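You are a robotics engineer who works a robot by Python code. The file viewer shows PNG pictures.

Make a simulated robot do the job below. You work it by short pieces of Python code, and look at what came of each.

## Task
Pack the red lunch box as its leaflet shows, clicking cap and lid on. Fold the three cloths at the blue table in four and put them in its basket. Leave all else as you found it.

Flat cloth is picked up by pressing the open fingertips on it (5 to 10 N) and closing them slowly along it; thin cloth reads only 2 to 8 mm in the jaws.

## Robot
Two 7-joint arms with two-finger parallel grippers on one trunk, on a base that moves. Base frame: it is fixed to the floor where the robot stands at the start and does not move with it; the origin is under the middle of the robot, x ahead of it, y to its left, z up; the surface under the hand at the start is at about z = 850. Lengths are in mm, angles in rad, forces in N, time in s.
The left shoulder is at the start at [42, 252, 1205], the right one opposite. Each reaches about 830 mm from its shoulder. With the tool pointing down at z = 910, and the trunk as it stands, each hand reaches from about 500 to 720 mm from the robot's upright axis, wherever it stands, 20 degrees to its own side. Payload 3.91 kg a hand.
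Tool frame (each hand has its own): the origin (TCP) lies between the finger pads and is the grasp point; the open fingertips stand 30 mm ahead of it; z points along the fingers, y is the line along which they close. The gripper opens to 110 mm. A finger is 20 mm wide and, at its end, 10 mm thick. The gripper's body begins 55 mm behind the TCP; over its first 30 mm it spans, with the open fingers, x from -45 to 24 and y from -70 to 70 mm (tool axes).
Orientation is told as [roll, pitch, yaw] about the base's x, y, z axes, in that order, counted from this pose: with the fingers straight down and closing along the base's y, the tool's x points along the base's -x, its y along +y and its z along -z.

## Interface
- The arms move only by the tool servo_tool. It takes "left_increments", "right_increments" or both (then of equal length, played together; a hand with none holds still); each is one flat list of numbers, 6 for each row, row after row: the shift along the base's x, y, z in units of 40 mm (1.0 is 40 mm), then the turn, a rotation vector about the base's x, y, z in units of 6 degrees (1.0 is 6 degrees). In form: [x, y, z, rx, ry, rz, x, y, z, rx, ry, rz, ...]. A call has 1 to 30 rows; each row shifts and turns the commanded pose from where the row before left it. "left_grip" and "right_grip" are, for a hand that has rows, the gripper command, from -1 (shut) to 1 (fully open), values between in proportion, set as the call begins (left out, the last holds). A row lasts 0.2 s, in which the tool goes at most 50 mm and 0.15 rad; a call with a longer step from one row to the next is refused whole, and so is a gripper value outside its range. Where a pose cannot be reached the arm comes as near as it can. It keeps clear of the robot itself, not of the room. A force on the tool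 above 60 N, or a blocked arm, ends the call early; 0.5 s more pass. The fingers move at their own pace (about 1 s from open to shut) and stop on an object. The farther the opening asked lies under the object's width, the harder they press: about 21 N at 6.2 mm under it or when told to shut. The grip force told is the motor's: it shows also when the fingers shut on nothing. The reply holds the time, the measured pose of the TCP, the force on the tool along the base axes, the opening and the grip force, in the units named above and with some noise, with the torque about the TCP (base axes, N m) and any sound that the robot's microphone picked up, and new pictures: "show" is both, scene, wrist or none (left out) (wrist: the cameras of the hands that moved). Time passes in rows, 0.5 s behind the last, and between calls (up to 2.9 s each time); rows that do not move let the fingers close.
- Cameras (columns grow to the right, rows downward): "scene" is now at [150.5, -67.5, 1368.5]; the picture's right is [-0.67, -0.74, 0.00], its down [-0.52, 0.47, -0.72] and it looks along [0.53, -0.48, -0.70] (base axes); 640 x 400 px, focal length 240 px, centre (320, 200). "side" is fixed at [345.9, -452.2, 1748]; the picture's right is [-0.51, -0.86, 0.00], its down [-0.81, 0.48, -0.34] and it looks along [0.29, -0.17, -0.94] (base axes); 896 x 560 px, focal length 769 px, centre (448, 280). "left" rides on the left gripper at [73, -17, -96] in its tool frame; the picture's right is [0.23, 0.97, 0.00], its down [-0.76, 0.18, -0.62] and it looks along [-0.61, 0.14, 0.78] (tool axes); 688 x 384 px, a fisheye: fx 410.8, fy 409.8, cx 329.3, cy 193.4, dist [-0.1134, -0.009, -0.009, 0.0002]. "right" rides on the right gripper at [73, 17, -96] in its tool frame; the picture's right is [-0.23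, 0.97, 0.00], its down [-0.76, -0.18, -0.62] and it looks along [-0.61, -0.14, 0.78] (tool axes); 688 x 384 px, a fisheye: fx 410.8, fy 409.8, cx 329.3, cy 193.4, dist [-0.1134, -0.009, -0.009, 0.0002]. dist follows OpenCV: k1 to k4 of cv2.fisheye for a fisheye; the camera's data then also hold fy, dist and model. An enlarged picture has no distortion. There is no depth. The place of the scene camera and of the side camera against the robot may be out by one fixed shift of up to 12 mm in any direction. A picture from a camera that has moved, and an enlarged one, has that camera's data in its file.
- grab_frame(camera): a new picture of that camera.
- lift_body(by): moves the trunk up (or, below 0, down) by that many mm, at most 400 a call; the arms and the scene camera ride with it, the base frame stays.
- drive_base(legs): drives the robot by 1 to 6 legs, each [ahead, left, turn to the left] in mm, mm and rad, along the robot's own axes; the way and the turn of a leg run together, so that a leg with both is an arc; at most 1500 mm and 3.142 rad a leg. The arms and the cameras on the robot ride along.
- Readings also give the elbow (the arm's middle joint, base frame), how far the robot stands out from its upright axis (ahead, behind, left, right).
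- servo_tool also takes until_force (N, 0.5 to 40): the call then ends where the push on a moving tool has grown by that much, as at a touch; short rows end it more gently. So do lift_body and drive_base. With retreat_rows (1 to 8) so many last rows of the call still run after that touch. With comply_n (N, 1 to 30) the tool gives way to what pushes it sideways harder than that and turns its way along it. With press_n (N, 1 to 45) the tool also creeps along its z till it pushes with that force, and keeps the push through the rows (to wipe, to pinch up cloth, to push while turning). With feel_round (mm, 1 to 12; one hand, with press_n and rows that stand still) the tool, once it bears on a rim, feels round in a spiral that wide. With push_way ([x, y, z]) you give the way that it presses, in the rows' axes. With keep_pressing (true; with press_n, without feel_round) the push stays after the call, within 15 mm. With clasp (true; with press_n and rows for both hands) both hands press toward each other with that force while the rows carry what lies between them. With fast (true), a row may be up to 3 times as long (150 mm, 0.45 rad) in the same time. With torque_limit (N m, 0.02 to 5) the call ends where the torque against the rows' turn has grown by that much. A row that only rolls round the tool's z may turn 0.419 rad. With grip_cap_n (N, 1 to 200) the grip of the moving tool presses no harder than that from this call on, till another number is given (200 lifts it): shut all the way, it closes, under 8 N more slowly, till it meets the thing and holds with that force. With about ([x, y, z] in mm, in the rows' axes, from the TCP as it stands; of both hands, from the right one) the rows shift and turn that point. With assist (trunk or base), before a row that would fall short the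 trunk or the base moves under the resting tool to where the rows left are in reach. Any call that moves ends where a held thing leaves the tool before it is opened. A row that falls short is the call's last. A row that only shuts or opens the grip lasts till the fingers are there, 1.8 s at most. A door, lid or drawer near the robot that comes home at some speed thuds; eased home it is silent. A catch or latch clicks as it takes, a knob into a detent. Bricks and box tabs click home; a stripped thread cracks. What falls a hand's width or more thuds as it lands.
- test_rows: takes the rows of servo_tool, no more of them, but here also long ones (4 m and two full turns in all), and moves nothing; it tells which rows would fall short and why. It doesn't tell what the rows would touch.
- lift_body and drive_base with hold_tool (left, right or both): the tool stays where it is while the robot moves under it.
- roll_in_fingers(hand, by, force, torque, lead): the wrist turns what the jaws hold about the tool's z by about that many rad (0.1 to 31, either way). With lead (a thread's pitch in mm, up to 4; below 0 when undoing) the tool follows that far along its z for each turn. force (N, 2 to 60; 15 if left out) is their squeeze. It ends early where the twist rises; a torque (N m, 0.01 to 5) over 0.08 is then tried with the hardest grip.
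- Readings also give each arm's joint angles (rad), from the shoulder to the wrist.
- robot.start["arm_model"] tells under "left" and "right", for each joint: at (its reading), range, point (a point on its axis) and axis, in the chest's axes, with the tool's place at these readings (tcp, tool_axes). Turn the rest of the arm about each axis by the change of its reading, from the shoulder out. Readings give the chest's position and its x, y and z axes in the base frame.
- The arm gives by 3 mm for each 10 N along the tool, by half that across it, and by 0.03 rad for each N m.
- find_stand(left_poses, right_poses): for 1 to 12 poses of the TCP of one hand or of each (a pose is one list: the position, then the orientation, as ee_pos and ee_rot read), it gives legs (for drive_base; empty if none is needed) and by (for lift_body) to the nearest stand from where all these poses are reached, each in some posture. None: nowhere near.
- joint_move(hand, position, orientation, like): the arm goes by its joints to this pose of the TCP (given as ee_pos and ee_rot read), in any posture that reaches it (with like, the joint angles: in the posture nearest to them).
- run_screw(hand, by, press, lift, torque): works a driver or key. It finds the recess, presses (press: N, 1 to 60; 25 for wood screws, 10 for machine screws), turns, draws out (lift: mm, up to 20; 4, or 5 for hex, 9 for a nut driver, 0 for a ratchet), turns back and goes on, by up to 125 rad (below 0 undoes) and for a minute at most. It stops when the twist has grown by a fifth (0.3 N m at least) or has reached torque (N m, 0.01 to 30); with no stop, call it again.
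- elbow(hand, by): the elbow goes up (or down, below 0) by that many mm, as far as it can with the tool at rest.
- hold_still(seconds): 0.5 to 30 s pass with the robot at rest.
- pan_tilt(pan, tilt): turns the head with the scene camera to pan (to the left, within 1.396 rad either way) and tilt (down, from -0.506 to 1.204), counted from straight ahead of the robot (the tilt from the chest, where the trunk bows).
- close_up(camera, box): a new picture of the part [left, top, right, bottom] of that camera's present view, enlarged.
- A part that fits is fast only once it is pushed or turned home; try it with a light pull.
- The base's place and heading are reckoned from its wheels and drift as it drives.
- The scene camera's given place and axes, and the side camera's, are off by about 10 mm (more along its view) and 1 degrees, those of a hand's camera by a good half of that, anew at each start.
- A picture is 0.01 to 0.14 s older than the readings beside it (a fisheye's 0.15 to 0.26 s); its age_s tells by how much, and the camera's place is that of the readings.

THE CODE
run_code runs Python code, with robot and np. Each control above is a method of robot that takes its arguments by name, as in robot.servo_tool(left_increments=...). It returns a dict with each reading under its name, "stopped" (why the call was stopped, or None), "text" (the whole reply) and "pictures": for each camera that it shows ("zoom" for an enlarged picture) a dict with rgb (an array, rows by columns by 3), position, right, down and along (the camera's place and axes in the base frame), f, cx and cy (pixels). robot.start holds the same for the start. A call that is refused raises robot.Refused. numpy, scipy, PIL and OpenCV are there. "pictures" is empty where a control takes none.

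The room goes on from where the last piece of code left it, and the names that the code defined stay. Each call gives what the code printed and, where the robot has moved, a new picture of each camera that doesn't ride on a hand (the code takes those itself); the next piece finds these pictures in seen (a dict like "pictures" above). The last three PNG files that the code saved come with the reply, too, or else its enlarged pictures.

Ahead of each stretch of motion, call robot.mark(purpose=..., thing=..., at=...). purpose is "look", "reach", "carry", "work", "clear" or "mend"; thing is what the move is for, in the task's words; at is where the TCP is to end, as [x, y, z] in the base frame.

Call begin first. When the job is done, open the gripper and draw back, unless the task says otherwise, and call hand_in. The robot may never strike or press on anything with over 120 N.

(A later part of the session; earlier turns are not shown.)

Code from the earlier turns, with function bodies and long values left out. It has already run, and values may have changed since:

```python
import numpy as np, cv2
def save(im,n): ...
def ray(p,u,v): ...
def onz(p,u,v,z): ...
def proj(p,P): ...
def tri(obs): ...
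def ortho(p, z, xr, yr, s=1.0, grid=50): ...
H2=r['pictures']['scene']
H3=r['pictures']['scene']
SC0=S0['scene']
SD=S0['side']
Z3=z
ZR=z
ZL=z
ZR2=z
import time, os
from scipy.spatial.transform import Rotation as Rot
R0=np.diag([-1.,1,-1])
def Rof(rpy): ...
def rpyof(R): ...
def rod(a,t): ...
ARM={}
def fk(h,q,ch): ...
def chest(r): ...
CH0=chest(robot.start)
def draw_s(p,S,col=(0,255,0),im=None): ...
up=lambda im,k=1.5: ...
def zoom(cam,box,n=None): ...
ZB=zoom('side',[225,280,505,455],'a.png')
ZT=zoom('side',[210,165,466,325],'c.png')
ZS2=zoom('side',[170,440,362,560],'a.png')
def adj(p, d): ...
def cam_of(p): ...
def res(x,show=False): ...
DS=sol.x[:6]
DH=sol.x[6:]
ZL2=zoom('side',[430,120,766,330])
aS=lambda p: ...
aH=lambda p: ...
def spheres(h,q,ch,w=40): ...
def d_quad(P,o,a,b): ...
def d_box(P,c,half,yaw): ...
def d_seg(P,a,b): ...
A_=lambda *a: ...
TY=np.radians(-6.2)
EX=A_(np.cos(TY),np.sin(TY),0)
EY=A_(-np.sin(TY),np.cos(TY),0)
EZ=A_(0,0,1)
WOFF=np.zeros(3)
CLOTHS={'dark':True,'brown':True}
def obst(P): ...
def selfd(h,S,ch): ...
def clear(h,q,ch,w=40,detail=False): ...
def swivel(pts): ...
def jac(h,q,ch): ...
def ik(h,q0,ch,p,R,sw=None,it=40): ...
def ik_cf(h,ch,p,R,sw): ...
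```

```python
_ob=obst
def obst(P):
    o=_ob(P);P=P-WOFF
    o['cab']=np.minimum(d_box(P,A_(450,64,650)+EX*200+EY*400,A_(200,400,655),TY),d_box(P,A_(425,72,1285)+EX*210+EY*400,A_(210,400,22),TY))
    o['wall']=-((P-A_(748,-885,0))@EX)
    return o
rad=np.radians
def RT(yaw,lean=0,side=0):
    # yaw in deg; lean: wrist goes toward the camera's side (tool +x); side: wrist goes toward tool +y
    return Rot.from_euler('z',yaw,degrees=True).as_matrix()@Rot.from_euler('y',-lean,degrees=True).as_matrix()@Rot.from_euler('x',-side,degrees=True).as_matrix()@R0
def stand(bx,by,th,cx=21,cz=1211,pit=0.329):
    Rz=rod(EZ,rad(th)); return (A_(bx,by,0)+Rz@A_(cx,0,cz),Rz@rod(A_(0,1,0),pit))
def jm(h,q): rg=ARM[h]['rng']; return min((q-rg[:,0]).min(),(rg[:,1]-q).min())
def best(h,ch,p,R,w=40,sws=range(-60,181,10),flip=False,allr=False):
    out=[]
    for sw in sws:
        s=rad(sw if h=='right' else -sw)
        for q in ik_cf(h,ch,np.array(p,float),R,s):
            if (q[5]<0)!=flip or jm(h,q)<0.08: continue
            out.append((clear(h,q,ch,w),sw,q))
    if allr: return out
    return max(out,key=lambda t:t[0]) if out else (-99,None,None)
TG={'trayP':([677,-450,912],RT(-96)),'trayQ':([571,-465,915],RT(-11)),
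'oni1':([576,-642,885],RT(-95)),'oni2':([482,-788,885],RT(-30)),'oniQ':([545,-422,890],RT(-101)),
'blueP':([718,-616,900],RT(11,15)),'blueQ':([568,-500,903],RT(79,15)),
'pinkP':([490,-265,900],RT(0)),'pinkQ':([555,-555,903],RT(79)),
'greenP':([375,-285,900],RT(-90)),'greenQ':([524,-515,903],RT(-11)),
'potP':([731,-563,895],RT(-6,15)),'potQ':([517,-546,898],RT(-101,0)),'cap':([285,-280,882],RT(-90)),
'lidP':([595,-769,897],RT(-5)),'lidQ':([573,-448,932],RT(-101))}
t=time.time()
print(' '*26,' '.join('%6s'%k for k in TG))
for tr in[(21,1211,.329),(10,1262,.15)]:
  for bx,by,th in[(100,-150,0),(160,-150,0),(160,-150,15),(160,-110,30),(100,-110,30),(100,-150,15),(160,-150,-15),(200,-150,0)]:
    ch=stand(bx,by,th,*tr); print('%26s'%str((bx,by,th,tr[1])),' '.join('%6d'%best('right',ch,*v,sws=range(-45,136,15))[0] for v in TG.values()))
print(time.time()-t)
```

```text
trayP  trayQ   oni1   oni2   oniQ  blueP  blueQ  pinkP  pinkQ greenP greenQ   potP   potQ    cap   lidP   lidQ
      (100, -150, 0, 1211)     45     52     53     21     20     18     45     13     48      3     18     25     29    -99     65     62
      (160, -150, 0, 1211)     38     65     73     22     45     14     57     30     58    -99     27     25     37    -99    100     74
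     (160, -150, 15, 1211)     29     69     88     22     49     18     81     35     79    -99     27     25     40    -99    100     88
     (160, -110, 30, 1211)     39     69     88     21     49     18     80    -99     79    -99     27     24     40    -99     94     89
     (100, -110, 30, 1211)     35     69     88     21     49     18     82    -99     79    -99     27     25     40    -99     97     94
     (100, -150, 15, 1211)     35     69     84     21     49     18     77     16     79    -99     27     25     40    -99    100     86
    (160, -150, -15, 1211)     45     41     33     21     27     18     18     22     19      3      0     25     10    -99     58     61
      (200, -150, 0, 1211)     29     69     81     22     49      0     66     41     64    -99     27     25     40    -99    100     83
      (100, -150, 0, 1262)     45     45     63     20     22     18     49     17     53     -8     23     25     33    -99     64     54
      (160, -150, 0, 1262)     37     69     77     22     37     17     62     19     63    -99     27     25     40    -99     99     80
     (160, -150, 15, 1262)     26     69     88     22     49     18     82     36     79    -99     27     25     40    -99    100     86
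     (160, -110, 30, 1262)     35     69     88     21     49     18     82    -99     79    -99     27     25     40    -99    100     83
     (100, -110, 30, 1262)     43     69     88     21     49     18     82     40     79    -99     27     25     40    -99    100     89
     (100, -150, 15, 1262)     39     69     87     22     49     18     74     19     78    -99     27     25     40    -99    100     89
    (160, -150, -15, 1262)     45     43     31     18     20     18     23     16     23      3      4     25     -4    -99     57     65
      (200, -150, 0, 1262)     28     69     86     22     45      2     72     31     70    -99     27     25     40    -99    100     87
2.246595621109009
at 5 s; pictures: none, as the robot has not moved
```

```python
def swr(h,ch,p,R,thr=12,flip=False):
    o=best(h,ch,p,R,sws=range(-60,181,10),allr=True,flip=flip)
    g=[x for x in o if x[0]>=thr]
    if not g: return 'none(%s)'%(int(max(x[0] for x in o)) if o else '-')
    b=max(g,key=lambda t:t[0]); return '%d..%d c%d j7=%.1f j5=%.1f'%(g[0][1],g[-1][1],b[0],b[2][6],b[2][4])
for st in[(110,-140,10,21,1211,.329),(110,-140,10,10,1262,.15)]:
    ch=stand(*st);print(st,(ch[0]+ch[1]@A_(20,-252,0)).round())
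    for k,v in TG.items(): print('  ',k,swr('right',ch,*v))
    for y in range(-150,151,30): print('  yaw',y,'cap',swr('right',ch,[285,-280,882],RT(y)),'| green',swr('right',ch,[390,-280,900],RT(y)),'| potQ',swr('right',ch,[517,-546,898],RT(y)),'| oni2',swr('right',ch,[482,-788,885],RT(y)))
```

```text
(110, -140, 10, 21, 1211, 0.329) [ 193. -381. 1205.]
   trayP -50..80 c40 j7=-0.8 j5=-1.5
   trayQ -40..80 c69 j7=-2.2 j5=-1.2
   oni1 -40..60 c87 j7=-2.8 j5=1.0
   oni2 -60..0 c21 j7=2.3 j5=0.6
   oniQ 30..70 c49 j7=-0.3 j5=-1.4
   blueP -60..30 c18 j7=1.7 j5=1.3
   blueQ -60..60 c63 j7=1.5 j5=-0.2
   pinkP 60..60 c13 j7=-1.4 j5=-1.7
   pinkQ -60..60 c69 j7=0.4 j5=1.1
   greenP none(-)
   greenQ -60..50 c27 j7=-2.1 j5=-1.5
   potP -60..70 c25 j7=-2.6 j5=-1.5
   potQ 20..40 c40 j7=-0.8 j5=-1.2
   cap none(-)
   lidP -60..30 c100 j7=2.2 j5=0.5
   lidQ -40..80 c84 j7=-0.6 j5=-1.1
  yaw -150 cap none(-) | green none(-) | potQ -60..40 c42 j7=0.0 j5=-1.2 | oni2 -60..0 c31 j7=-2.3 j5=1.4
  yaw -120 cap none(-) | green none(-) | potQ -60..40 c37 j7=-0.5 j5=-1.2 | oni2 -60..0 c28 j7=-2.8 j5=1.4
  yaw -90 cap none(-) | green none(-) | potQ 20..40 c42 j7=-1.0 j5=-1.2 | oni2 -10..0 c21 j7=-2.8 j5=0.3
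  yaw -60 cap none(-) | green none(-) | potQ -60..40 c45 j7=-1.5 j5=-1.2 | oni2 -60..-20 c35 j7=2.6 j5=1.0
  yaw -30 cap none(-) | green none(-) | potQ -60..40 c33 j7=-2.0 j5=-1.3 | oni2 -60..0 c21 j7=2.3 j5=0.6
  yaw 0 cap none(-) | green none(-) | potQ -60..40 c19 j7=-2.4 j5=-1.5 | oni2 none(8)
  yaw 30 cap none(-) | green none(-) | potQ -60..-30 c26 j7=1.0 j5=1.6 | oni2 -60..0 c34 j7=0.9 j5=1.4
  yaw 60 cap none(-) | green none(-) | potQ -60..40 c44 j7=2.6 j5=-1.2 | oni2 -60..0 c33 j7=0.4 j5=1.4
  yaw 90 cap none(-) | green none(-) | potQ -60..40 c40 j7=2.1 j5=-1.2 | oni2 -60..0 c29 j7=0.0 j5=0.8
  yaw 120 cap none(-) | green none(-) | potQ -60..40 c38 j7=1.6 j5=-1.2 | oni2 -60..0 c31 j7=-0.7 j5=1.4
  yaw 150 cap none(-) | green none(-) | potQ -60..40 c45 j7=1.1 j5=-1.2 | oni2 -60..0 c35 j7=-1.1 j5=1.0
(110, -140, 10, 10, 1262, 0.15) [ 183. -383. 1259.]
   trayP -60..80 c38 j7=-0.8 j5=-1.5
   trayQ -50..80 c69 j7=-2.1 j5=-1.4
   oni1 -50..60 c84 j7=-2.1 j5=0.0
   oni2 -60..0 c21 j7=2.5 j5=0.3
   oniQ 30..70 c49 j7=-0.2 j5=-1.5
   blueP -60..-40 c18 j7=1.7 j5=1.3
   blueQ -60..70 c68 j7=1.5 j5=-0.3
   pinkP 60..60 c15 j7=-1.4 j5=-1.8
   pinkQ -60..70 c76 j7=1.9 j5=-0.6
   greenP none(-)
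   greenQ -60..50 c27 j7=-2.1 j5=-1.6
   potP -60..80 c25 j7=-2.6 j5=-1.3
   potQ 10..50 c40 j7=-0.7 j5=-1.3
   cap none(-)
   lidP -60..-40 c100 j7=2.1 j5=0.9
   lidQ 30..90 c90 j7=-0.5 j5=-1.2
  yaw -150 cap none(-) | green none(-18) | potQ -60..50 c42 j7=0.2 j5=-1.3 | oni2 -60..10 c31 j7=-2.2 j5=1.4
  yaw -120 cap none(-) | green none(-18) | potQ -60..50 c37 j7=-0.3 j5=-1.5 | oni2 -60..10 c28 j7=-2.7 j5=1.4
  yaw -90 cap none(-) | green none(-18) | potQ 10..50 c42 j7=-0.9 j5=-1.3 | oni2 -10..10 c24 j7=-2.7 j5=0.3
  yaw -60 cap none(-) | green none(-18) | potQ -60..50 c47 j7=-1.4 j5=-1.3 | oni2 -60..10 c35 j7=2.6 j5=1.1
  yaw -30 cap none(-) | green none(-18) | potQ -60..50 c32 j7=-1.9 j5=-1.5 | oni2 -60..0 c21 j7=2.5 j5=0.3
  yaw 0 cap none(-) | green none(-18) | potQ -60..50 c19 j7=-2.4 j5=-1.6 | oni2 none(8)
  yaw 30 cap none(-) | green none(-18) | potQ -60..50 c26 j7=-2.9 j5=-1.5 | oni2 -60..10 c34 j7=1.0 j5=1.3
  yaw 60 cap none(-) | green none(-18) | potQ -60..50 c44 j7=2.8 j5=-1.3 | oni2 -60..10 c33 j7=0.4 j5=1.3
  yaw 90 cap none(-) | green none(-25) | potQ -60..50 c40 j7=2.3 j5=-1.3 | oni2 -60..10 c29 j7=-0.1 j5=1.4
  yaw 120 cap none(-) | green none(-31) | potQ -60..50 c38 j7=1.8 j5=-1.5 | oni2 -60..10 c31 j7=-0.6 j5=1.4
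  yaw 150 cap none(-) | green none(-18) | potQ -60..50 c49 j7=1.2 j5=-1.3 | oni2 -60..10 c35 j7=-1.1 j5=1.1
at 5 s; pictures: none, as the robot has not moved
```

```python
for tr in[(21,1211,.329),(10,1262,.15)]:
  for b in[(0,-140,10),(30,-140,10),(30,-140,0),(60,-140,0),(0,-140,0),(110,-140,-15),(0,-60,10)]:
    ch=stand(*b,*tr);print(b,tr[1],(ch[0]+ch[1]@A_(20,-252,0)).round())
    print('    cap',swr('right',ch,[285,-280,882],RT(-100)),'| green',swr('right',ch,[375,-280,900],RT(-90)),'| pink',swr('right',ch,[490,-265,900],RT(0)))
    print('    capQ',swr('right',ch,[523,-544,916],RT(-101)),'| greenQ',swr('right',ch,*TG['greenQ']),'| pinkQ',swr('right',ch,*TG['pinkQ']))
```

```text
(0, -140, 10) 1211 [  83. -381. 1205.]
    cap none(-) | green none(0) | pink none(-1)
    capQ -60..40 c36 j7=-1.2 j5=-0.6 | greenQ -50..40 c21 j7=2.2 j5=1.1 | pinkQ -60..50 c41 j7=0.8 j5=1.0
(30, -140, 10) 1211 [ 113. -381. 1205.]
    cap none(-) | green none(-7) | pink none(2)
    capQ -60..50 c43 j7=-1.2 j5=-0.7 | greenQ -60..40 c27 j7=-2.5 j5=-1.0 | pinkQ -60..60 c49 j7=0.6 j5=1.1
(30, -140, 0) 1211 [  70. -392. 1205.]
    cap none(-) | green none(8) | pink none(-4)
    capQ -50..40 c29 j7=-2.4 j5=1.1 | greenQ none(10) | pinkQ -60..50 c36 j7=0.8 j5=1.0
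(60, -140, 0) 1211 [ 100. -392. 1205.]
    cap none(-) | green none(6) | pink none(1)
    capQ -50..50 c33 j7=-1.0 j5=-0.9 | greenQ 40..40 c17 j7=-2.4 j5=-1.2 | pinkQ -60..50 c33 j7=0.7 j5=1.1
(0, -140, 0) 1211 [  40. -392. 1205.]
    cap none(6) | green none(8) | pink none(-11)
    capQ -50..-40 c21 j7=-2.3 j5=1.0 | greenQ none(3) | pinkQ -60..40 c29 j7=0.9 j5=0.9
(110, -140, -15) 1211 [  83. -394. 1205.]
    cap none(-) | green none(8) | pink none(9)
    capQ none(10) | greenQ none(3) | pinkQ 50..50 c19 j7=2.2 j5=-1.2
(0, -60, 10) 1211 [  83. -301. 1205.]
    cap none(-) | green none(8) | pink none(-5)
    capQ -60..30 c34 j7=-2.4 j5=0.8 | greenQ -60..-30 c25 j7=2.3 j5=0.9 | pinkQ -60..40 c39 j7=0.8 j5=0.7
(0, -140, 10) 1262 [  73. -383. 1259.]
    cap none(6) | green none(3) | pink none(2)
    capQ -60..50 c40 j7=-1.2 j5=-0.7 | greenQ -50..40 c25 j7=2.3 j5=1.2 | pinkQ -60..60 c42 j7=0.8 j5=1.0
(30, -140, 10) 1262 [ 103. -383. 1259.]
    cap none(6) | green none(-4) | pink none(7)
    capQ -60..50 c48 j7=-1.1 j5=-0.8 | greenQ -60..40 c27 j7=-2.4 j5=-1.1 | pinkQ -60..60 c51 j7=0.7 j5=1.1
(30, -140, 0) 1262 [  60. -392. 1259.]
    cap none(6) | green none(8) | pink none(0)
    capQ -60..-50 c24 j7=-2.5 j5=1.3 | greenQ -50..-50 c13 j7=2.3 j5=1.3 | pinkQ -60..50 c38 j7=0.9 j5=1.0
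(60, -140, 0) 1262 [  90. -392. 1259.]
    cap none(6) | green none(8) | pink none(5)
    capQ -60..40 c38 j7=-1.0 j5=-1.0 | greenQ -50..40 c22 j7=-2.4 j5=-1.2 | pinkQ -60..60 c34 j7=0.7 j5=1.3
(0, -140, 0) 1262 [  30. -392. 1259.]
    cap none(6) | green none(8) | pink none(-7)
    capQ -50..-40 c25 j7=-2.3 j5=1.0 | greenQ none(6) | pinkQ -60..50 c29 j7=1.0 j5=0.9
(110, -140, -15) 1262 [  74. -391. 1259.]
    cap none(6) | green none(8) | pink 40..40 c13 j7=-1.9 j5=-1.3
    capQ 50..50 c15 j7=-0.9 j5=-1.3 | greenQ none(8) | pinkQ 50..60 c23 j7=2.1 j5=-1.2
(0, -60, 10) 1262 [  73. -303. 1259.]
    cap none(6) | green none(8) | pink none(-12)
    capQ -60..40 c36 j7=-1.7 j5=-0.3 | greenQ -50..30 c23 j7=2.2 j5=1.1 | pinkQ -60..-40 c38 j7=0.8 j5=1.0
at 5 s; pictures: none, as the robot has not moved
```

```python
for st in[(110,-140,10,21,1211,.329),(110,-140,10,10,1262,.15),(80,-140,15,10,1262,.15)]:
    ch=stand(*st);print(st)
    for ln in(10,20,30):
        print('  lean',ln,'cap',swr('right',ch,[285,-272,882],RT(-90,ln)),'| green',swr('right',ch,[420,-280,900],RT(-90,ln)),'| pink',swr('right',ch,[465,-285,900],RT(-90,ln)))
        print('          capQ',swr('right',ch,[523,-544,916],RT(-101,ln)),'| greenQ',swr('right',ch,[524,-515,903],RT(169,ln)),'| pinkQ',swr('right',ch,[588,-535,903],RT(169,ln)))
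print('LEFT')
TL={'trayP':([677,-450,912],RT(-96)),'trayQ':([571,-465,915],RT(-11)),'oni1':([576,-642,885],RT(-95)),'oni2':([482,-788,885],RT(-60)),'oniQ':([545,-422,890],RT(-101)),
'blueP':([718,-616,900],RT(11,15)),'blueQ':([568,-500,903],RT(79,15)),'pinkP':([465,-285,900],RT(-90)),'pinkQ':([588,-535,903],RT(-11)),'greenP':([375,-280,900],RT(-90)),'greenQ':([524,-515,903],RT(-11)),
'potP':([731,-563,895],RT(-6,15)),'potQ':([517,-546,898],RT(-101,0)),'cap':([285,-280,882],RT(-90)),'lidP':([595,-769,897],RT(-5)),'lidQ':([573,-448,932],RT(-101))}
for st in[(30,-190,-45),(20,-250,-90),(20,-230,-70)]:
    ch=stand(*st);print(st,(ch[0]+ch[1]@A_(20,252,0)).round())
    for k,v in TL.items(): print('  ',k,swr('left',ch,*v))
```

```text
(110, -140, 10, 21, 1211, 0.329)
  lean 10 cap none(-) | green none(2) | pink none(9)
          capQ -60..60 c53 j7=-0.5 j5=-1.4 | greenQ -60..60 c64 j7=0.5 j5=-0.8 | pinkQ -60..80 c75 j7=0.4 j5=-0.8
  lean 20 cap none(-) | green 50..50 c20 j7=0.5 j5=-1.6 | pink 50..50 c20 j7=0.3 j5=-1.6
          capQ -50..60 c49 j7=-0.3 j5=-1.6 | greenQ -60..70 c72 j7=0.5 j5=-0.8 | pinkQ -60..70 c61 j7=0.6 j5=-1.2
  lean 30 cap none(-) | green 50..60 c42 j7=0.4 j5=-1.5 | pink 50..70 c43 j7=0.3 j5=-1.5
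          capQ 30..60 c48 j7=-0.2 j5=-1.6 | greenQ -60..70 c72 j7=0.5 j5=-0.8 | pinkQ -60..70 c51 j7=0.4 j5=-0.9
(110, -140, 10, 10, 1262, 0.15)
  lean 10 cap none(-) | green none(-10) | pink none(1)
          capQ -60..60 c52 j7=-0.4 j5=-1.5 | greenQ -60..70 c70 j7=0.5 j5=-0.8 | pinkQ -60..80 c75 j7=0.6 j5=-1.1
  lean 20 cap none(-12) | green 50..50 c23 j7=0.5 j5=-1.8 | pink 50..60 c23 j7=0.3 j5=-1.7
          capQ -50..60 c54 j7=-0.3 j5=-1.7 | greenQ -60..80 c72 j7=0.5 j5=-0.8 | pinkQ -60..80 c61 j7=0.5 j5=-1.2
  lean 30 cap none(-10) | green 50..60 c46 j7=0.4 j5=-1.6 | pink 50..70 c46 j7=0.3 j5=-1.6
          capQ -50..70 c52 j7=-0.2 j5=-1.7 | greenQ -60..80 c71 j7=0.4 j5=-0.7 | pinkQ -60..80 c51 j7=0.4 j5=-1.0
(80, -140, 15, 10, 1262, 0.15)
  lean 10 cap none(-) | green none(-12) | pink none(-2)
          capQ -60..60 c54 j7=-0.6 j5=-1.3 | greenQ -60..70 c71 j7=0.2 j5=-0.5 | pinkQ -60..80 c75 j7=0.4 j5=-0.8
  lean 20 cap none(4) | green none(4) | pink none(9)
          capQ -60..60 c54 j7=-0.3 j5=-1.6 | greenQ -60..70 c72 j7=0.4 j5=-0.8 | pinkQ -60..80 c61 j7=0.5 j5=-1.2
  lean 30 cap none(6) | green 50..60 c43 j7=0.4 j5=-1.6 | pink 50..70 c43 j7=0.2 j5=-1.6
          capQ -60..50 c52 j7=-0.2 j5=-1.6 | greenQ -60..80 c72 j7=0.4 j5=-0.9 | pinkQ -60..80 c51 j7=0.3 j5=-0.9
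LEFT
(30, -190, -45) [ 236.  -40. 1205.]
   trayP -60..150 c45 j7=2.4 j5=-2.6
   trayQ 50..140 c67 j7=-1.8 j5=-1.7
   oni1 none(-)
   oni2 none(-)
   oniQ 130..130 c49 j7=2.9 j5=-2.3
   blueP none(-)
   blueQ 40..140 c50 j7=-0.3 j5=-1.3
   pinkP none(8)
   pinkQ 40..150 c63 j7=-2.0 j5=-1.6
   greenP none(8)
   greenQ 40..150 c25 j7=-1.8 j5=-2.3
   potP none(-)
   potQ 40..150 c28 j7=2.9 j5=-1.0
   cap none(-)
   lidP none(-)
   lidQ 50..130 c82 j7=2.9 j5=-1.1
(20, -250, -90) [ 272. -290. 1205.]
   trayP -60..120 c44 j7=2.7 j5=-2.0
   trayQ -60..120 c67 j7=-1.8 j5=-2.1
   oni1 -50..20 c88 j7=2.6 j5=-0.4
   oni2 30..80 c26 j7=-2.4 j5=-1.4
   oniQ -60..120 c49 j7=0.3 j5=1.7
   blueP -60..90 c18 j7=-1.5 j5=-2.0
   blueQ -60..100 c81 j7=-0.2 j5=-0.9
   pinkP none(-)
   pinkQ -60..120 c85 j7=2.8 j5=0.9
   greenP none(-)
   greenQ -40..120 c25 j7=-1.6 j5=-2.1
   potP -60..120 c25 j7=-1.8 j5=-2.0
   potQ -40..70 c40 j7=-2.9 j5=-1.7
   cap none(-)
   lidP -60..80 c84 j7=-2.0 j5=-0.4
   lidQ -60..20 c93 j7=0.8 j5=1.1
(20, -230, -70) [ 270. -181. 1205.]
   trayP -60..130 c45 j7=1.3 j5=1.2
   trayQ -60..120 c67 j7=-1.7 j5=-2.1
   oni1 -50..-40 c28 j7=2.0 j5=0.9
   oni2 none(-)
   oniQ -40..-40 c18 j7=0.9 j5=1.5
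   blueP -60..120 c18 j7=-1.6 j5=-1.9
   blueQ -50..110 c82 j7=0.0 j5=-1.8
   pinkP none(-)
   pinkQ 30..130 c84 j7=-1.7 j5=-2.0
   greenP none(-)
   greenQ 40..120 c25 j7=-1.6 j5=-2.1
   potP -40..140 c25 j7=-1.8 j5=-2.0
   potQ none(-)
   cap none(-)
   lidP none(-)
   lidQ -60..-40 c40 j7=1.1 j5=1.2
at 5 s; pictures: none, as the robot has not moved
```

```python
from scipy.interpolate import PchipInterpolator
from scipy.spatial.transform import Slerp
ST=dict(robot.start); LOG=[]
def upd(r):
    for k,v in r.items():
        if k not in('pictures','text'): ST[k]=v
    LOG.append({k:v for k,v in r.items() if k!='pictures'}); return r
def pose(h): return np.array(ST[h+'_ee_pos'],float),Rof(ST[h+'_ee_rot'])
def qof(h): return np.array(ST[h+'_joint angles'],float)
def swof(h): return np.degrees(swivel(fk(h,qof(h),chest(ST))[2]))*(1 if h=='right' else -1)
def dense(p0,R0_,wps,rnd=30):
    # polyline through waypoints with rounded corners; returns fine samples
    P=[np.array(p0,float)];Rs=[R0_]
    for p,R in wps: P.append(np.array(p,float));Rs.append(Rs[-1] if R is None else R)
    L=[max(np.linalg.norm(P[i+1]-P[i]),300*np.linalg.norm(Rot.from_matrix(Rs[i+1]@Rs[i].T).as_rotvec()),1e-3) for i in range(len(P)-1)]
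    s=np.concatenate([[0],np.cumsum(L)]); n=max(int(s[-1]/1.0),8); ss=np.linspace(0,s[-1],n+1)
    X=np.stack([np.interp(ss,s,np.array(P)[:,k]) for k in range(3)],1); Q=Slerp(s,Rot.from_matrix(np.array(Rs)))(np.clip(ss,0,s[-1])).as_quat()
    for i in range(1,len(Q)):
        if Q[i]@Q[i-1]<0: Q[i]*=-1
    if rnd and len(P)>2:
        X2=X.copy();Q2=Q.copy();k=int(rnd/(s[-1]/n))
        for i in range(n+1):
            m=min(k,i,n-i); X2[i]=X[i-m:i+m+1].mean(0);Q2[i]=Q[i-m:i+m+1].mean(0)
        X,Q=X2,Q2
    return X,Rot.from_quat(Q),s[-1]
def samples(p0,R0_,wps,v=36,n=None,rnd=30,ease=True):
    X,Q,L=dense(p0,R0_,wps,rnd)
    if n is None: n=max(1,int(np.ceil(L/v+(1.5 if ease and L>v*0.6 else 0))))
    w=np.ones(n)
    if ease and n>=3: w[0]=0.5;w[-1]=0.35;w[-2]=0.75 if n>3 else 1
    f=np.cumsum(w)/w.sum()*(len(X)-1); out=[]
    for x in f:
        i=min(int(x),len(X)-2);a=x-i
        out.append((X[i]*(1-a)+X[i+1]*a,(Q[i]*Rot.from_rotvec((Q[i].inv()*Q[i+1]).as_rotvec()*a)).as_matrix()))
    return out
def torows(p0,R0_,sm):
    rows=[];p,R=p0,R0_
    for p1,R1 in sm:
        rows+=list((p1-p)/40)+list(Rot.from_matrix(R1@R.T).as_rotvec()/rad(6));p,R=p1,R1
    return [float(x) for x in rows]
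def simulate(h,sm,q=None,ch=None,w=40,mode='min',show=True):
    q=qof(h) if q is None else q; ch=chest(ST) if ch is None else ch; sw0=swivel(fk(h,q,ch)[2]); out=[]
    for i,(p,R) in enumerate(sm):
        q,ok=ik(h,q,ch,p,R,sw=sw0 if mode=='const' else None)
        out.append(q)
        if show: print(i,p.round(),'ok' if ok else 'FAIL','sw',int(np.degrees(swivel(fk(h,q,ch)[2]))*(1 if h=='right' else -1)),q.round(2),clear(h,q,ch,w,True))
    return out
def brief(r,hs=('left','right')):
    print('t',r.get('clock'),'stopped:',r.get('stopped'))
    for h in hs:
        print(' ',h,ST[h+'_ee_pos'],np.degrees(ST[h+'_ee_rot']).round(1),'w',ST[h+'_width'],'gf',ST[h+'_gripper_force'],'F',ST[h+'_wrist_force'],'T',ST[h+'_wrist_torque'],'sw %.0f'%swof(h),qof(h).round(2),clear(h,qof(h),chest(ST),ST[h+'_width'],True))
    known=set(robot.start.keys())
    for k,v in r.items():
        if k not in known: print('  *',k,':',v)
def go(left=None,right=None,v=36,n=None,rnd=30,ease=True,pad=0,dry=False,quiet=False,**kw):
    W={h:w for h,w in(('left',left),('right',right)) if w is not None}
    if n is None: n=max(len(samples(*pose(h),w,v,None,rnd,ease)) for h,w in W.items())
    SM={h:samples(*pose(h),w,v,n,rnd,ease) for h,w in W.items()}
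    a={h+'_increments':torows(*pose(h),SM[h])+[0.]*6*pad for h in W}
    if dry:
        for h in W: print(h); simulate(h,SM[h],w=ST[h+'_width'],mode=dry if isinstance(dry,str) else 'min')
        print(robot.test_rows(**a)['text']); return SM
    global PRED; PRED={h:(qof(h),chest(ST),SM[h]) for h in W}
    r=upd(robot.servo_tool(**a,**kw)); HIST.append((PRED,{h:qof(h) for h in W},chest(ST)))
    if not quiet: brief(r,tuple(W))
    return r
HIST=[]
FST=(110,-140,10)
def toRobot(p,R,st): Rz=rod(EZ,rad(st[2])); return Rz.T@(np.array(p,float)-A_(st[0],st[1],0)),Rz.T@R
LP=toRobot([360,-35,1090],RT(-65,20),FST); RP=toRobot([470,-470,1178],RT(-96),FST); print(LP[0],RP[0])
SM=go(left=[LP],right=[RP],dry=True)
```

```text
[ 264.43499691   59.99276965 1090.        ] [ 297.22689245 -387.49990245 1178.        ]
left
0 [ 418.  -79. 1069.] ok sw 110 [ 1.75 -0.03 -1.23  1.54 -1.75  1.89 -1.67] {'cab': -14, 'self': 34}
1 [ 407.  -70. 1071.] ok sw 110 [ 1.74  0.   -1.23  1.63 -1.75  1.89 -1.71] {'cab': -8, 'self': 39}
2 [ 397.  -61. 1072.] ok sw 110 [ 1.73  0.04 -1.22  1.71 -1.75  1.89 -1.75] {'cab': -5, 'self': 44}
3 [ 387.  -52. 1074.] ok sw 110 [ 1.72  0.08 -1.22  1.79 -1.75  1.88 -1.79] {'cab': -3, 'self': 49}
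4 [ 377.  -42. 1075.] ok sw 110 [ 1.72  0.11 -1.21  1.87 -1.74  1.87 -1.84] {'cab': 0, 'self': 53}
5 [ 367.  -33. 1076.] ok sw 110 [ 1.71  0.15 -1.2   1.94 -1.74  1.86 -1.89] {'cab': 9, 'self': 57}
6 [ 357.  -24. 1078.] ok sw 110 [ 1.7   0.18 -1.19  2.01 -1.73  1.86 -1.94] {'cab': 17, 'self': 62}
7 [ 347.  -15. 1079.] ok sw 110 [ 1.69  0.21 -1.18  2.08 -1.73  1.85 -1.99] {'cab': 25, 'self': 66}
8 [ 336.   -6. 1080.] ok sw 111 [ 1.68  0.25 -1.17  2.14 -1.72  1.84 -2.05] {'cab': 33, 'self': 70}
9 [ 326.    4. 1082.] ok sw 111 [ 1.68  0.28 -1.16  2.2  -1.71  1.82 -2.1 ] {'cab': 41, 'self': 73}
10 [ 316.   13. 1083.] ok sw 111 [ 1.67  0.31 -1.14  2.26 -1.7   1.81 -2.16] {'cab': 49, 'self': 69}
11 [ 306.   22. 1084.] ok sw 111 [ 1.66  0.34 -1.12  2.32 -1.69  1.8  -2.23] {'cab': 58, 'self': 65}
12 [ 296.   31. 1086.] ok sw 112 [ 1.65  0.38 -1.1   2.37 -1.67  1.79 -2.29] {'cab': 67, 'self': 61}
13 [ 286.   41. 1087.] ok sw 112 [ 1.64  0.41 -1.08  2.43 -1.66  1.77 -2.35] {'cab': 76, 'self': 57}
14 [ 276.   50. 1089.] ok sw 112 [ 1.63  0.44 -1.06  2.48 -1.64  1.76 -2.42] {'self': 50}
15 [ 268.   57. 1090.] ok sw 113 [ 1.62  0.47 -1.04  2.51 -1.62  1.74 -2.48] {'self': 44}
16 [ 264.   60. 1090.] FAIL sw 113 [ 1.61  0.48 -1.03  2.51 -1.61  1.74 -2.5 ] {'self': 46}
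right
0 [ 305. -387. 1110.] ok sw 96 [-0.01  1.62  0.67  2.32 -1.31  1.77 -2.27] {}
1 [ 304. -387. 1114.] ok sw 96 [-0.01  1.63  0.68  2.32 -1.3   1.78 -2.15] {}
2 [ 304. -387. 1119.] ok sw 96 [ 0.    1.63  0.68  2.32 -1.28  1.79 -2.04] {}
3 [ 303. -387. 1123.] ok sw 96 [ 0.01  1.64  0.69  2.31 -1.27  1.79 -1.92] {}
4 [ 303. -387. 1128.] ok sw 97 [ 0.02  1.64  0.69  2.31 -1.26  1.8  -1.8 ] {}
5 [ 302. -387. 1132.] ok sw 97 [ 0.03  1.65  0.69  2.3  -1.25  1.81 -1.68] {}
6 [ 302. -387. 1137.] ok sw 97 [ 0.04  1.65  0.7   2.3  -1.23  1.82 -1.56] {}
7 [ 301. -387. 1141.] ok sw 97 [ 0.05  1.66  0.7   2.29 -1.22  1.82 -1.44] {}
8 [ 301. -387. 1146.] ok sw 97 [ 0.06  1.66  0.71  2.29 -1.21  1.83 -1.32] {}
9 [ 300. -387. 1150.] ok sw 97 [ 0.07  1.67  0.71  2.28 -1.2   1.84 -1.2 ] {}
10 [ 300. -387. 1155.] ok sw 97 [ 0.08  1.68  0.71  2.28 -1.18  1.84 -1.08] {}
11 [ 299. -387. 1159.] ok sw 97 [ 0.09  1.68  0.71  2.27 -1.17  1.85 -0.97] {}
12 [ 299. -387. 1164.] ok sw 97 [ 0.1   1.69  0.71  2.27 -1.16  1.85 -0.85] {}
13 [ 298. -387. 1168.] ok sw 97 [ 0.11  1.7   0.72  2.26 -1.15  1.86 -0.73] {}
14 [ 298. -387. 1173.] ok sw 97 [ 0.12  1.7   0.72  2.25 -1.14  1.86 -0.61] {}
15 [ 297. -387. 1176.] ok sw 97 [ 0.13  1.71  0.72  2.25 -1.13  1.87 -0.52] {}
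16 [ 297. -387. 1178.] ok sw 97 [ 0.13  1.71  0.72  2.25 -1.12  1.87 -0.48] {}
left hand would fall short: row 17 (row 17: joint 4 at its end (1 is at the shoulder); short by 4.0 mm and 0.017 rad; the last pose is in reach with the trunk moved by -50.0 mm; with assist the robot looks for a place from which the rows are in reach)
at 5 s; pictures: scene, side
```

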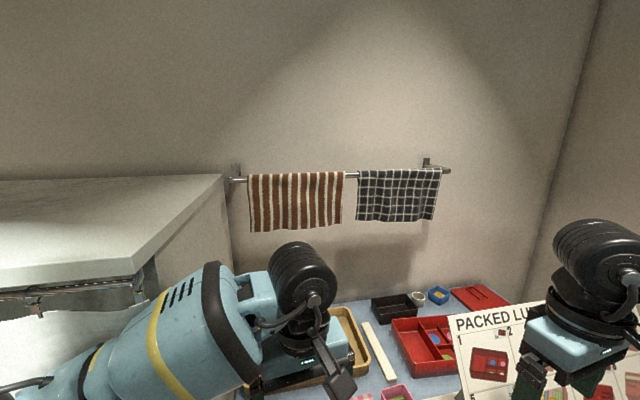

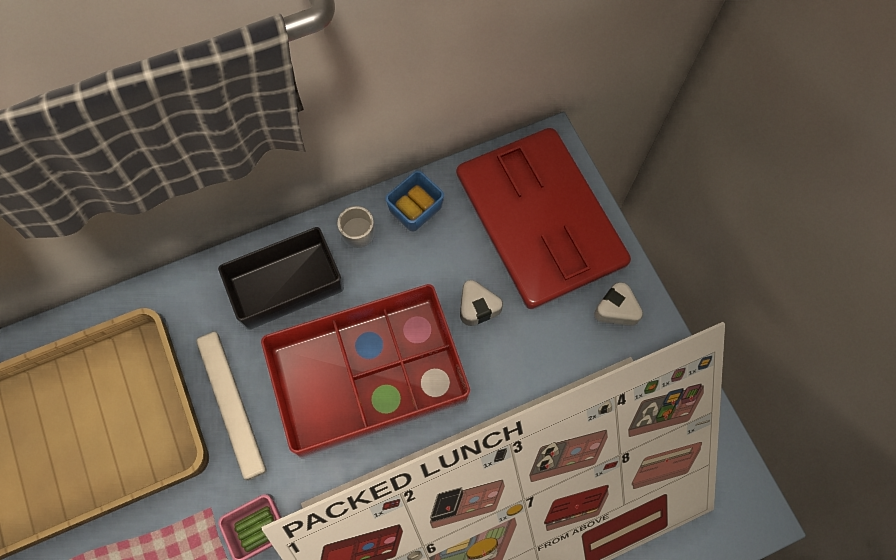

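```python
def pick_q(h,ch,p,R,sw,near=None):
    c=ik_cf(h,ch,np.array(p,float),R,rad(sw if h=='right' else -sw))
    if not c: return None
    near=qof(h) if near is None else near
    return min(c,key=lambda q:np.abs(q-near).sum())
def jpath(h,q0,q1,ch,n=10,w=40):
    for t in np.linspace(0,1,n+1):
        q=q0+(q1-q0)*t;p,R,pts,_=fk(h,q,ch);print('%.1f'%t,p.round(),'tilt %.0f'%np.degrees(np.arccos(-R[2,2])),'sw %.0f'%(np.degrees(swivel(pts))*(1 if h=='right' else -1)),clear(h,q,ch,w,True))
LP=toRobot([362,-62,1085],RT(-65,20),FST)
qL=simulate('left',samples(*pose('left'),[LP]),show=False)[-1]; print(qL.round(2))
for sw in(0,20,40): print(sw,[q.round(2) for q in ik_cf('right',CH0,*RP,rad(sw))])
qR=pick_q('right',CH0,*RP,20); jpath('right',qof('right'),qR,CH0,w=110)
for t in np.linspace(0,1,6):
    ch=stand(*(np.array(FST)*t)); print(t,clear('left',qL,ch,110,True),clear('right',qR,ch,110,True))
ch=stand(*FST)
simulate('right',samples(A_(470,-470,1178),RT(-96),[([560,-460,1130],None),([630,-452,975],None),([677,-450,945],None),([677,-450,912],None)]),q=qR,ch=ch);
```

```text
[ 1.63  0.39 -1.09  2.49 -1.67  1.73 -2.45]
0 []
20 []
40 []
Traceback (most recent call last):
  File "code23", line 13, in <module>
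    qR=pick_q('right',CH0,*RP,20); jpath('right',qof('right'),qR,CH0,w=110)
                                   ~~~~~^^^^^^^^^^^^^^^^^^^^^^^^^^^^^^^^^^^
  File "code23", line 9, in jpath
    q=q0+(q1-q0)*t;p,R,pts,_=fk(h,q,ch);print('%.1f'%t,p.round(),'tilt %.0f'%np.degrees(np.arccos(-R[2,2])),'sw %.0f'%(np.degrees(swivel(pts))*(1 if h=='right' else -1)),clear(h,q,ch,w,True))
          ~~^~~
TypeError: unsupported operand type(s) for -: 'NoneType' and 'float'
at 5 s; pictures: none, as the robot has not moved
```

```python
ch=stand(*FST)
def swmap(h,ch,p,R,sws=range(-20,121,10),w=40,flip=False):
    print(np.round(p))
    for sw in sws:
        for q in ik_cf(h,ch,np.array(p,float),R,rad(sw if h=='right' else -sw)):
            if (q[5]<0)==flip: print('    ',sw,q.round(2),clear(h,q,ch,w,True))
for p in([470,-470,1178],[540,-470,1160],[570,-460,1050],[630,-452,975],[677,-450,912]):
    swmap('right',ch,p,RT(-96),range(0,101,20))
swmap('right',ch,*TG['trayQ'],range(0,101,20))
swmap('right',ch,*TG['oni2'],range(-40,41,20))
swmap('right',ch,*TG['potQ'],range(0,61,20))
```

```text
[ 470 -470 1178]
     60 [ 0.57  2.27 -0.04  2.24 -0.89  1.35 -0.81] {'leaf': 64}
     80 [ 0.54  1.96  0.16  2.24 -1.03  1.61 -0.62] {'leaf': 64}
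     100 [-0.1   1.69  0.96  2.24 -1.14  1.9  -0.47] {'leaf': 64}
[ 540 -470 1160]
     40 [ 0.27  2.5  -0.06  2.04 -0.73  1.11 -1.03] {}
     60 [ 0.25  2.21  0.16  2.04 -0.97  1.34 -0.82] {}
     80 [ 0.05  1.94  0.53  2.04 -1.15  1.61 -0.67] {}
     100 [ 2.3   1.35 -1.55  2.04 -1.3   1.9  -0.56] {}
     100 [-0.84  1.79  1.6   2.04 -1.3   1.9  -0.56] {}
[ 570 -460 1050]
     40 [-0.06  2.39  0.03  2.04 -0.97  0.89 -0.86] {'leaf': 71, 'dark': 73}
     60 [-0.13  2.11  0.29  2.04 -1.22  1.16 -0.69] {'leaf': 71, 'dark': 73}
     80 [ 2.63  1.28 -2.31  2.04 -1.41  1.46 -0.61] {'leaf': 71, 'dark': 73}
     80 [-0.51  1.87  0.84  2.04 -1.41  1.46 -0.61] {'leaf': 71, 'dark': 73}
     100 [ 1.54  1.31 -1.05  2.04 -1.57  1.77 -0.59] {'leaf': 22, 'dark': 73}
[ 630 -452  975]
     40 [-0.44  2.38  0.23  1.8  -1.04  0.83 -0.84] {'rail': 72, 'dark': 25}
     60 [ 2.53  1.   -2.55  1.8  -1.32  1.1  -0.71] {'dark': 24}
     60 [-0.61  2.14  0.59  1.8  -1.32  1.1  -0.71] {'dark': 24}
     80 [ 2.09  1.17 -1.93  1.8  -1.54  1.38 -0.67] {'leaf': 51, 'dark': 23}
     80 [-1.06  1.97  1.22  1.8  -1.54  1.38 -0.67] {'leaf': 51, 'dark': 23}
     100 [ 1.42  1.15 -1.08  1.8  -1.75  1.66 -0.69] {'leaf': -24, 'dark': 24}
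[ 677 -450  912]
     40 [-0.75  2.41  0.39  1.55 -1.04  0.82 -0.91] {'wall': 46, 'dark': 27}
     60 [ 2.2   0.93 -2.35  1.55 -1.35  1.05 -0.8 ] {'wall': 46, 'dark': 35}
     60 [-0.94  2.21  0.79  1.55 -1.35  1.05 -0.8 ] {'wall': 46, 'dark': 35}
     80 [ 1.83  1.04 -1.77  1.55 -1.6   1.3  -0.77] {'leaf': 15, 'wall': 46, 'dark': 45}
     100 [ 1.37  1.01 -1.13  1.55 -1.84  1.55 -0.81] {'leaf': -40, 'wall': 46, 'dark': 45}
[ 571 -465  915]
     20 [-0.46  2.56 -0.07  1.99 -0.95  0.42 -2.35] {'leaf': 69}
     40 [-0.48  2.28  0.14  1.99 -1.33  0.7  -2.11] {'leaf': 65}
     60 [-0.64  2.01  0.49  1.99 -1.54  1.   -2.06] {'leaf': 48}
     80 [ 1.86  1.31 -1.83  1.99 -1.71  1.3  -2.08] {'leaf': 19}
     100 [ 0.92  1.22 -0.73  1.99 -1.88  1.59 -2.14] {'leaf': -38}
[ 482 -788  885]
     -40 [2.27 0.65 2.21 1.47 1.05 0.8  2.04] {'leaf': 22}
     -40 [-0.88  2.49 -0.93  1.47  1.05  0.8   2.04] {'leaf': 22}
     -20 [2.5  0.79 2.32 1.47 0.6  0.62 2.29] {'leaf': 22}
     -20 [-0.65  2.35 -0.82  1.47  0.6   0.62  2.29] {'leaf': 22}
     0 [2.74 0.95 2.4  1.47 0.   0.55 2.71] {'leaf': 17}
     0 [-0.4   2.19 -0.74  1.47  0.    0.55  2.71] {'leaf': 17}
     40 [ 0.34  1.86 -0.88  1.47 -1.05  0.8  -2.9 ] {'leaf': -16}
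[ 517 -546  898]
     20 [-0.34  2.38 -0.31  2.06 -1.15  0.36 -0.83] {'leaf': 41}
     40 [-0.22  2.1  -0.21  2.06 -1.46  0.66 -0.67] {'leaf': 21}
     60 [-0.1   1.82 -0.13  2.06 -1.63  0.97 -0.66] {'leaf': -6}
at 5 s; pictures: none, as the robot has not moved
```

```python
for t in np.linspace(0,1,6):
    ch=stand(*(np.array(FST)*t)); print(t,clear('left',qL,ch,110,True))
robot.mark(purpose='reach',thing='black tray of the lunch box',at=[677,-450,912])
r=go(left=[LP],right=[RP],right_grip=-0.4,v=42)
print(r['text'])
for h in('left','right'):
    q0,ch,sm=PRED[h]; print(h,'min',simulate(h,sm,q0,ch,show=False)[-1].round(3),'real',qof(h))
```

```text
0.0 {'self': 38}
0.2 {'cab': 73, 'self': 38}
0.4 {'cab': 59, 'self': 38}
0.6000000000000001 {'cab': 43, 'self': 38}
0.8 {'cab': 29, 'self': 38}
1.0 {'cab': 17, 'self': 38}
t 7.0 stopped: stopped in row 7 (left hand): the arm was blocked (forearm on something outside); the commanded pose is now the measured one
  left [366.5, -54.3, 1073.2] [ -2.9  -6.3 -24.4] w 109.9 gf 0.1 F [0.1, -0.6, -0.9] T [0.03, 0.0, 0.0] sw 99 [ 1.87  0.13 -1.36  1.88 -1.63  1.69 -1.83] {'cab': -1, 'self': 53}
  right [301.7, -390.0, 1129.1] [ -0.1   0.  -33.5] w 32.7 gf 0.0 F [-0.1, -0.5, 0.0] T [0.04, 0.0, -0.02] sw 97 [ 0.04  1.65  0.69  2.31 -1.25  1.81 -1.75] {}
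  * left joints allow a turn about the tool's z of : [1.047, -4.887]
  * right joints allow a turn about the tool's z of : [4.712, -1.222]
  * the left forearm leant on something, up to 106 N : 
  * hardest press of base, trunk or arm so far : 53 N
  * stops so far : 1
  * stopped in row 7 (left hand) : the arm was blocked (forearm on something outside); the commanded pose is now the measured one
clock: 7.0
left_ee_pos: [366.5, -54.3, 1073.2]
left_ee_rot: [-0.05, -0.11, -0.426]
left_wrist_force: [0.1, -0.6, -0.9]
left_wrist_torque: [0.03, 0.0, 0.0]
left_width: 109.9
left_gripper_force: 0.1
left_joint angles: [1.871, 0.133, -1.365, 1.883, -1.634, 1.693, -1.834]
left_elbow: [376.0, 266.0, 1199.0]
right_ee_pos: [301.7, -390.0, 1129.1]
right_ee_rot: [-0.002, 0.0, -0.585]
right_wrist_force: [-0.1, -0.5, 0.0]
right_wrist_torque: [0.04, 0.0, -0.02]
right_width: 32.7
right_gripper_force: 0.0
right_joint angles: [0.035, 1.648, 0.686, 2.306, -1.251, 1.806, -1.749]
right_elbow: [76.9, -582.0, 1240.1]
left joints allow a turn about the tool's z of: [1.047, -4.887]
right joints allow a turn about the tool's z of: [4.712, -1.222]
the left forearm leant on something, up to 106 N
trunk travel left (down, up): [-460.0, 54.0]
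robot x, y, heading: [1.9, -1.4, -0.001]
stands out: [430.0, 280.0, 330.0, 660.0]
chest position: [23.2, -2.2, 1210.2]
chest axes: [[0.9457, -0.0006, -0.325], [0.0013, 1.0, 0.002], [0.325, -0.0023, 0.9457]]
head pan, tilt: [-0.3, 0.3]
hardest press of base, trunk or arm so far: 53 N
stops so far: 1
stopped in row 7 (left hand): the arm was blocked (forearm on something outside); the commanded pose is now the measured one
left min [ 1.628  0.39  -1.09   2.49  -1.667  1.734 -2.451] real [ 1.871  0.133 -1.365  1.883 -1.634  1.693 -1.834]
right min [ 0.129  1.713  0.717  2.246 -1.124  1.869 -0.483] real [ 0.035  1.648  0.686  2.306 -1.251  1.806 -1.749]
at 7 s; hardest press of base, trunk or arm so far: 53 N; pictures: scene, side
```

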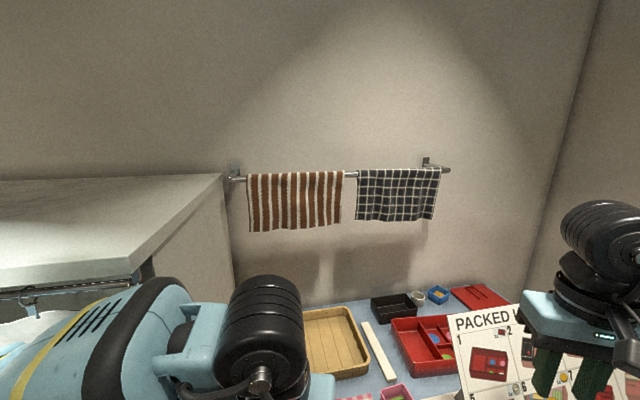

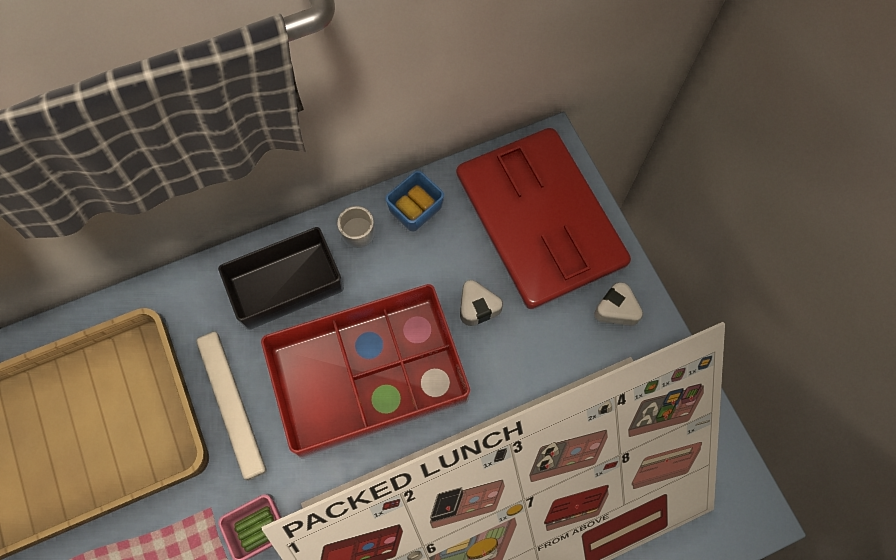

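```python
def band(h,sm,ch,sws,w=40,flip=False):
    for i,(p,R) in enumerate(sm):
        o=[]
        for sw in sws:
            c=[q for q in ik_cf(h,ch,p,R,rad(sw if h=='right' else -sw)) if (q[5]<0)==flip]
            if c:
                d=clear(h,c[0],ch,w,True); k=min(d,key=d.get) if d else '-'; o.append('%4s%4d'%(k[:4],d.get(k,80)))
            else: o.append('    ----')
        print('%2d'%i,'%-22s'%p.round(),'|'.join(o))
ch=chest(ST)
p0,R0l=pose('left')
WP=[(p0+A_(-60,-5,-5),None),(LP[0]+A_(-5,-15,-15),LP[1])]
sm=samples(p0,R0l,WP); band('left',sm,ch,[85,95,105,115],110)
FST=(85,-135,15)
for st in(FST,(95,-125,15)):
    print(st); band('left',[(A_(st[0],st[1],0)+rod(EZ,rad(st[2]))@sm[-1][0],rod(EZ,rad(st[2]))@sm[-1][1])],stand(*st),[85,95,105,115],110)
zoom('scene',[40,200,280,350],'a.png')
ch=stand(*FST)
for k,v in TG.items(): print('  ',k,swr('right',ch,*v))
```

```text
0 [ 349.  -56. 1072.]     cab   7| cab   8| cab  15| cab  26
 1 [ 318.  -57. 1069.]     cab  19| cab  26| cab  34|self  44
 2 [ 302.  -52. 1068.]     cab  24| cab  31| cab  45|self  46
 3 [ 295.  -42. 1069.]     cab  28| cab  34|self  43|self  43
 4 [ 289.  -32. 1069.]     cab  33| cab  36|self  41|self  41
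 5 [ 283.  -22. 1069.]     cab  37| cab  40|self  41|self  41
 6 [ 276.  -12. 1069.]     cab  41|self  41|self  41|self  41
 7 [ 270.   -3. 1070.]    self  39|self  39|self  39|self  39
 8 [ 264.    7. 1070.]    self  34|self  34|self  34|self  34
 9 [ 259.   15. 1070.]    self  30|self  30|self  30|self  30
10 [ 257.   18. 1070.]    self  29|self  29|self  29|self  29
(85, -135, 15)
 0 [ 328.  -51. 1070.]    self  31|self  31|self  31|self  31
(95, -125, 15)
 0 [ 338.  -41. 1070.]    self  31|self  31|self  31|self  31
   trayP -60..80 c43 j7=-0.8 j5=-1.5
   trayQ -60..80 c69 j7=-2.3 j5=-1.1
   oni1 -40..60 c88 j7=-2.8 j5=0.9
   oni2 -60..0 c21 j7=2.3 j5=0.6
   oniQ 30..70 c46 j7=-0.4 j5=-1.4
   blueP -60..40 c18 j7=1.7 j5=1.4
   blueQ -60..60 c77 j7=0.3 j5=1.3
   pinkP 50..50 c18 j7=-1.5 j5=-1.7
   pinkQ -60..60 c76 j7=0.4 j5=1.1
   greenP none(-)
   greenQ -60..50 c27 j7=-2.3 j5=-1.3
   potP -60..70 c25 j7=-2.8 j5=-0.9
   potQ 10..40 c40 j7=-0.9 j5=-1.1
   cap none(-)
   lidP -60..40 c97 j7=2.2 j5=0.5
   lidQ -50..80 c81 j7=-0.7 j5=-1.1
at 10 s; hardest press of base, trunk or arm so far: 53 N; pictures: a.png
```

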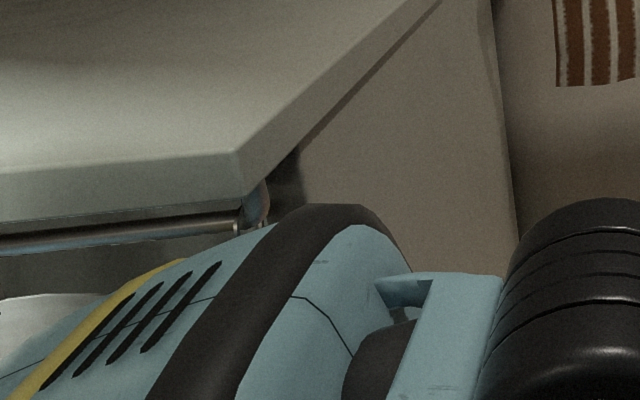

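```python
robot.mark(purpose='mend',thing='left arm, away from the cabinet',at=[262,12,1070])
RP=toRobot([480,-470,1178],RT(-96),FST); print(RP[0])
WP=[(p0+A_(-70,-5,-8),None),(A_(262,10,1070),LP[1])]
r=go(left=WP,right=[RP],v=34)
for h in('left','right'):
    q0,ch,sm=PRED[h]; print(h,'min',simulate(h,sm,q0,ch,show=False)[-1].round(3),'real',qof(h))
print(ST['stands out'],ST['chest position'])
```

```text
[ 294.83632127 -425.81867462 1178.        ]
t 12.9 stopped: None
  left [261.3, 8.6, 1070.2] [  0.  -20.2 -75.3] w 109.9 gf 0.1 F [0.2, -0.5, -0.3] T [0.05, 0.03, 0.0] sw 101 [ 1.79  0.39 -1.3   2.45 -1.7   1.53 -2.41] {'cab': 69, 'self': 34}
  right [294.4, -425.7, 1179.4] [ 2.000e-01 -1.000e-01 -1.113e+02] w 32.7 gf 0.0 F [0.0, 0.0, -0.1] T [0.0, 0.01, 0.0] sw 106 [ 0.18  1.61  0.7   2.19 -1.19  1.99 -0.48] {}
  * left joints allow a turn about the tool's z of : [0.524, -5.411]
  * right joints allow a turn about the tool's z of : [3.491, -2.443]
  * the left forearm leant on something, up to 15 N : 
  * hardest press of base, trunk or arm so far : 53 N
  * stops so far : 1
left min [ 1.794  0.394 -1.3    2.456 -1.693  1.533 -2.41 ] real [ 1.794  0.389 -1.3    2.454 -1.695  1.532 -2.409]
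right min [ 0.151  1.61   0.741  2.189 -1.19   1.995 -0.486] real [ 0.185  1.613  0.705  2.19  -1.192  1.991 -0.485]
[420.0, 280.0, 430.0, 650.0] [23.3, -1.3, 1210.6]
at 13 s; hardest press of base, trunk or arm so far: 53 N; pictures: scene, side
```

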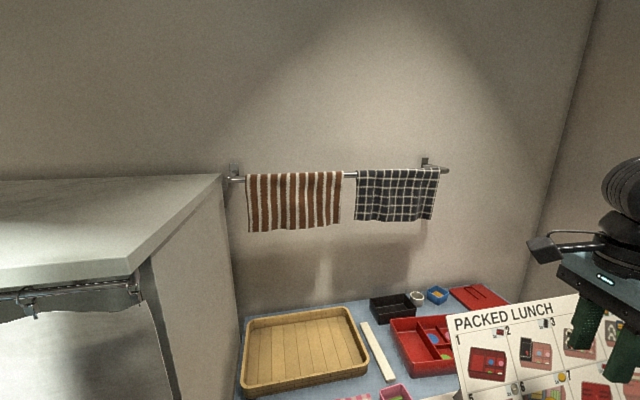

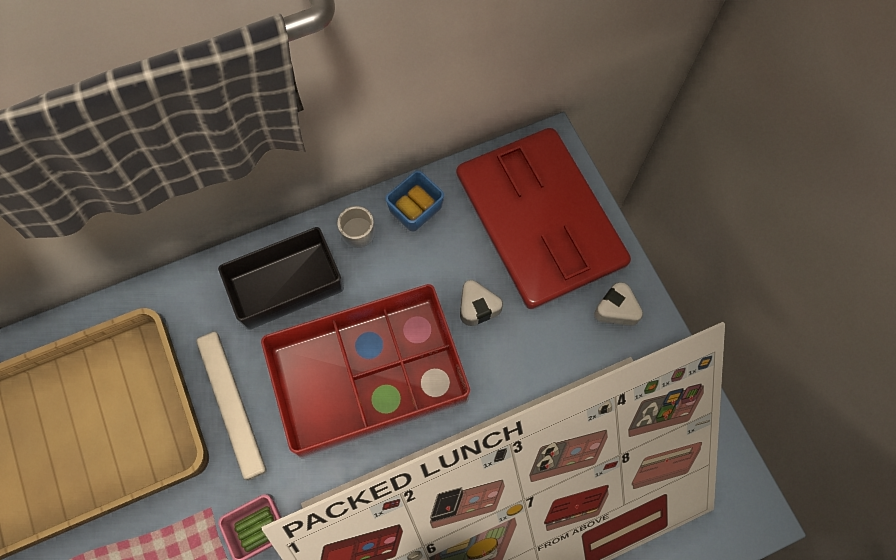

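```python
def grab(c,n=None):
    p=robot.grab_frame(camera=c)['pictures'][c]
    if n: save(p['rgb'],n)
    return p
G1=grab('right'); G2=grab('left','b.png')
ZR3=zoom('right',[0,0,480,200]); save(ZR3['rgb'],'a.png'); save(G1['rgb'],'c.png')
print(ZR3['position'],ZR3['along'])
```

```text
[ 335.9 -363.6 1274.7] [-0.3496 -0.5169 -0.7814]
at 13 s; hardest press of base, trunk or arm so far: 53 N; pictures: b.png, a.png, c.png
```

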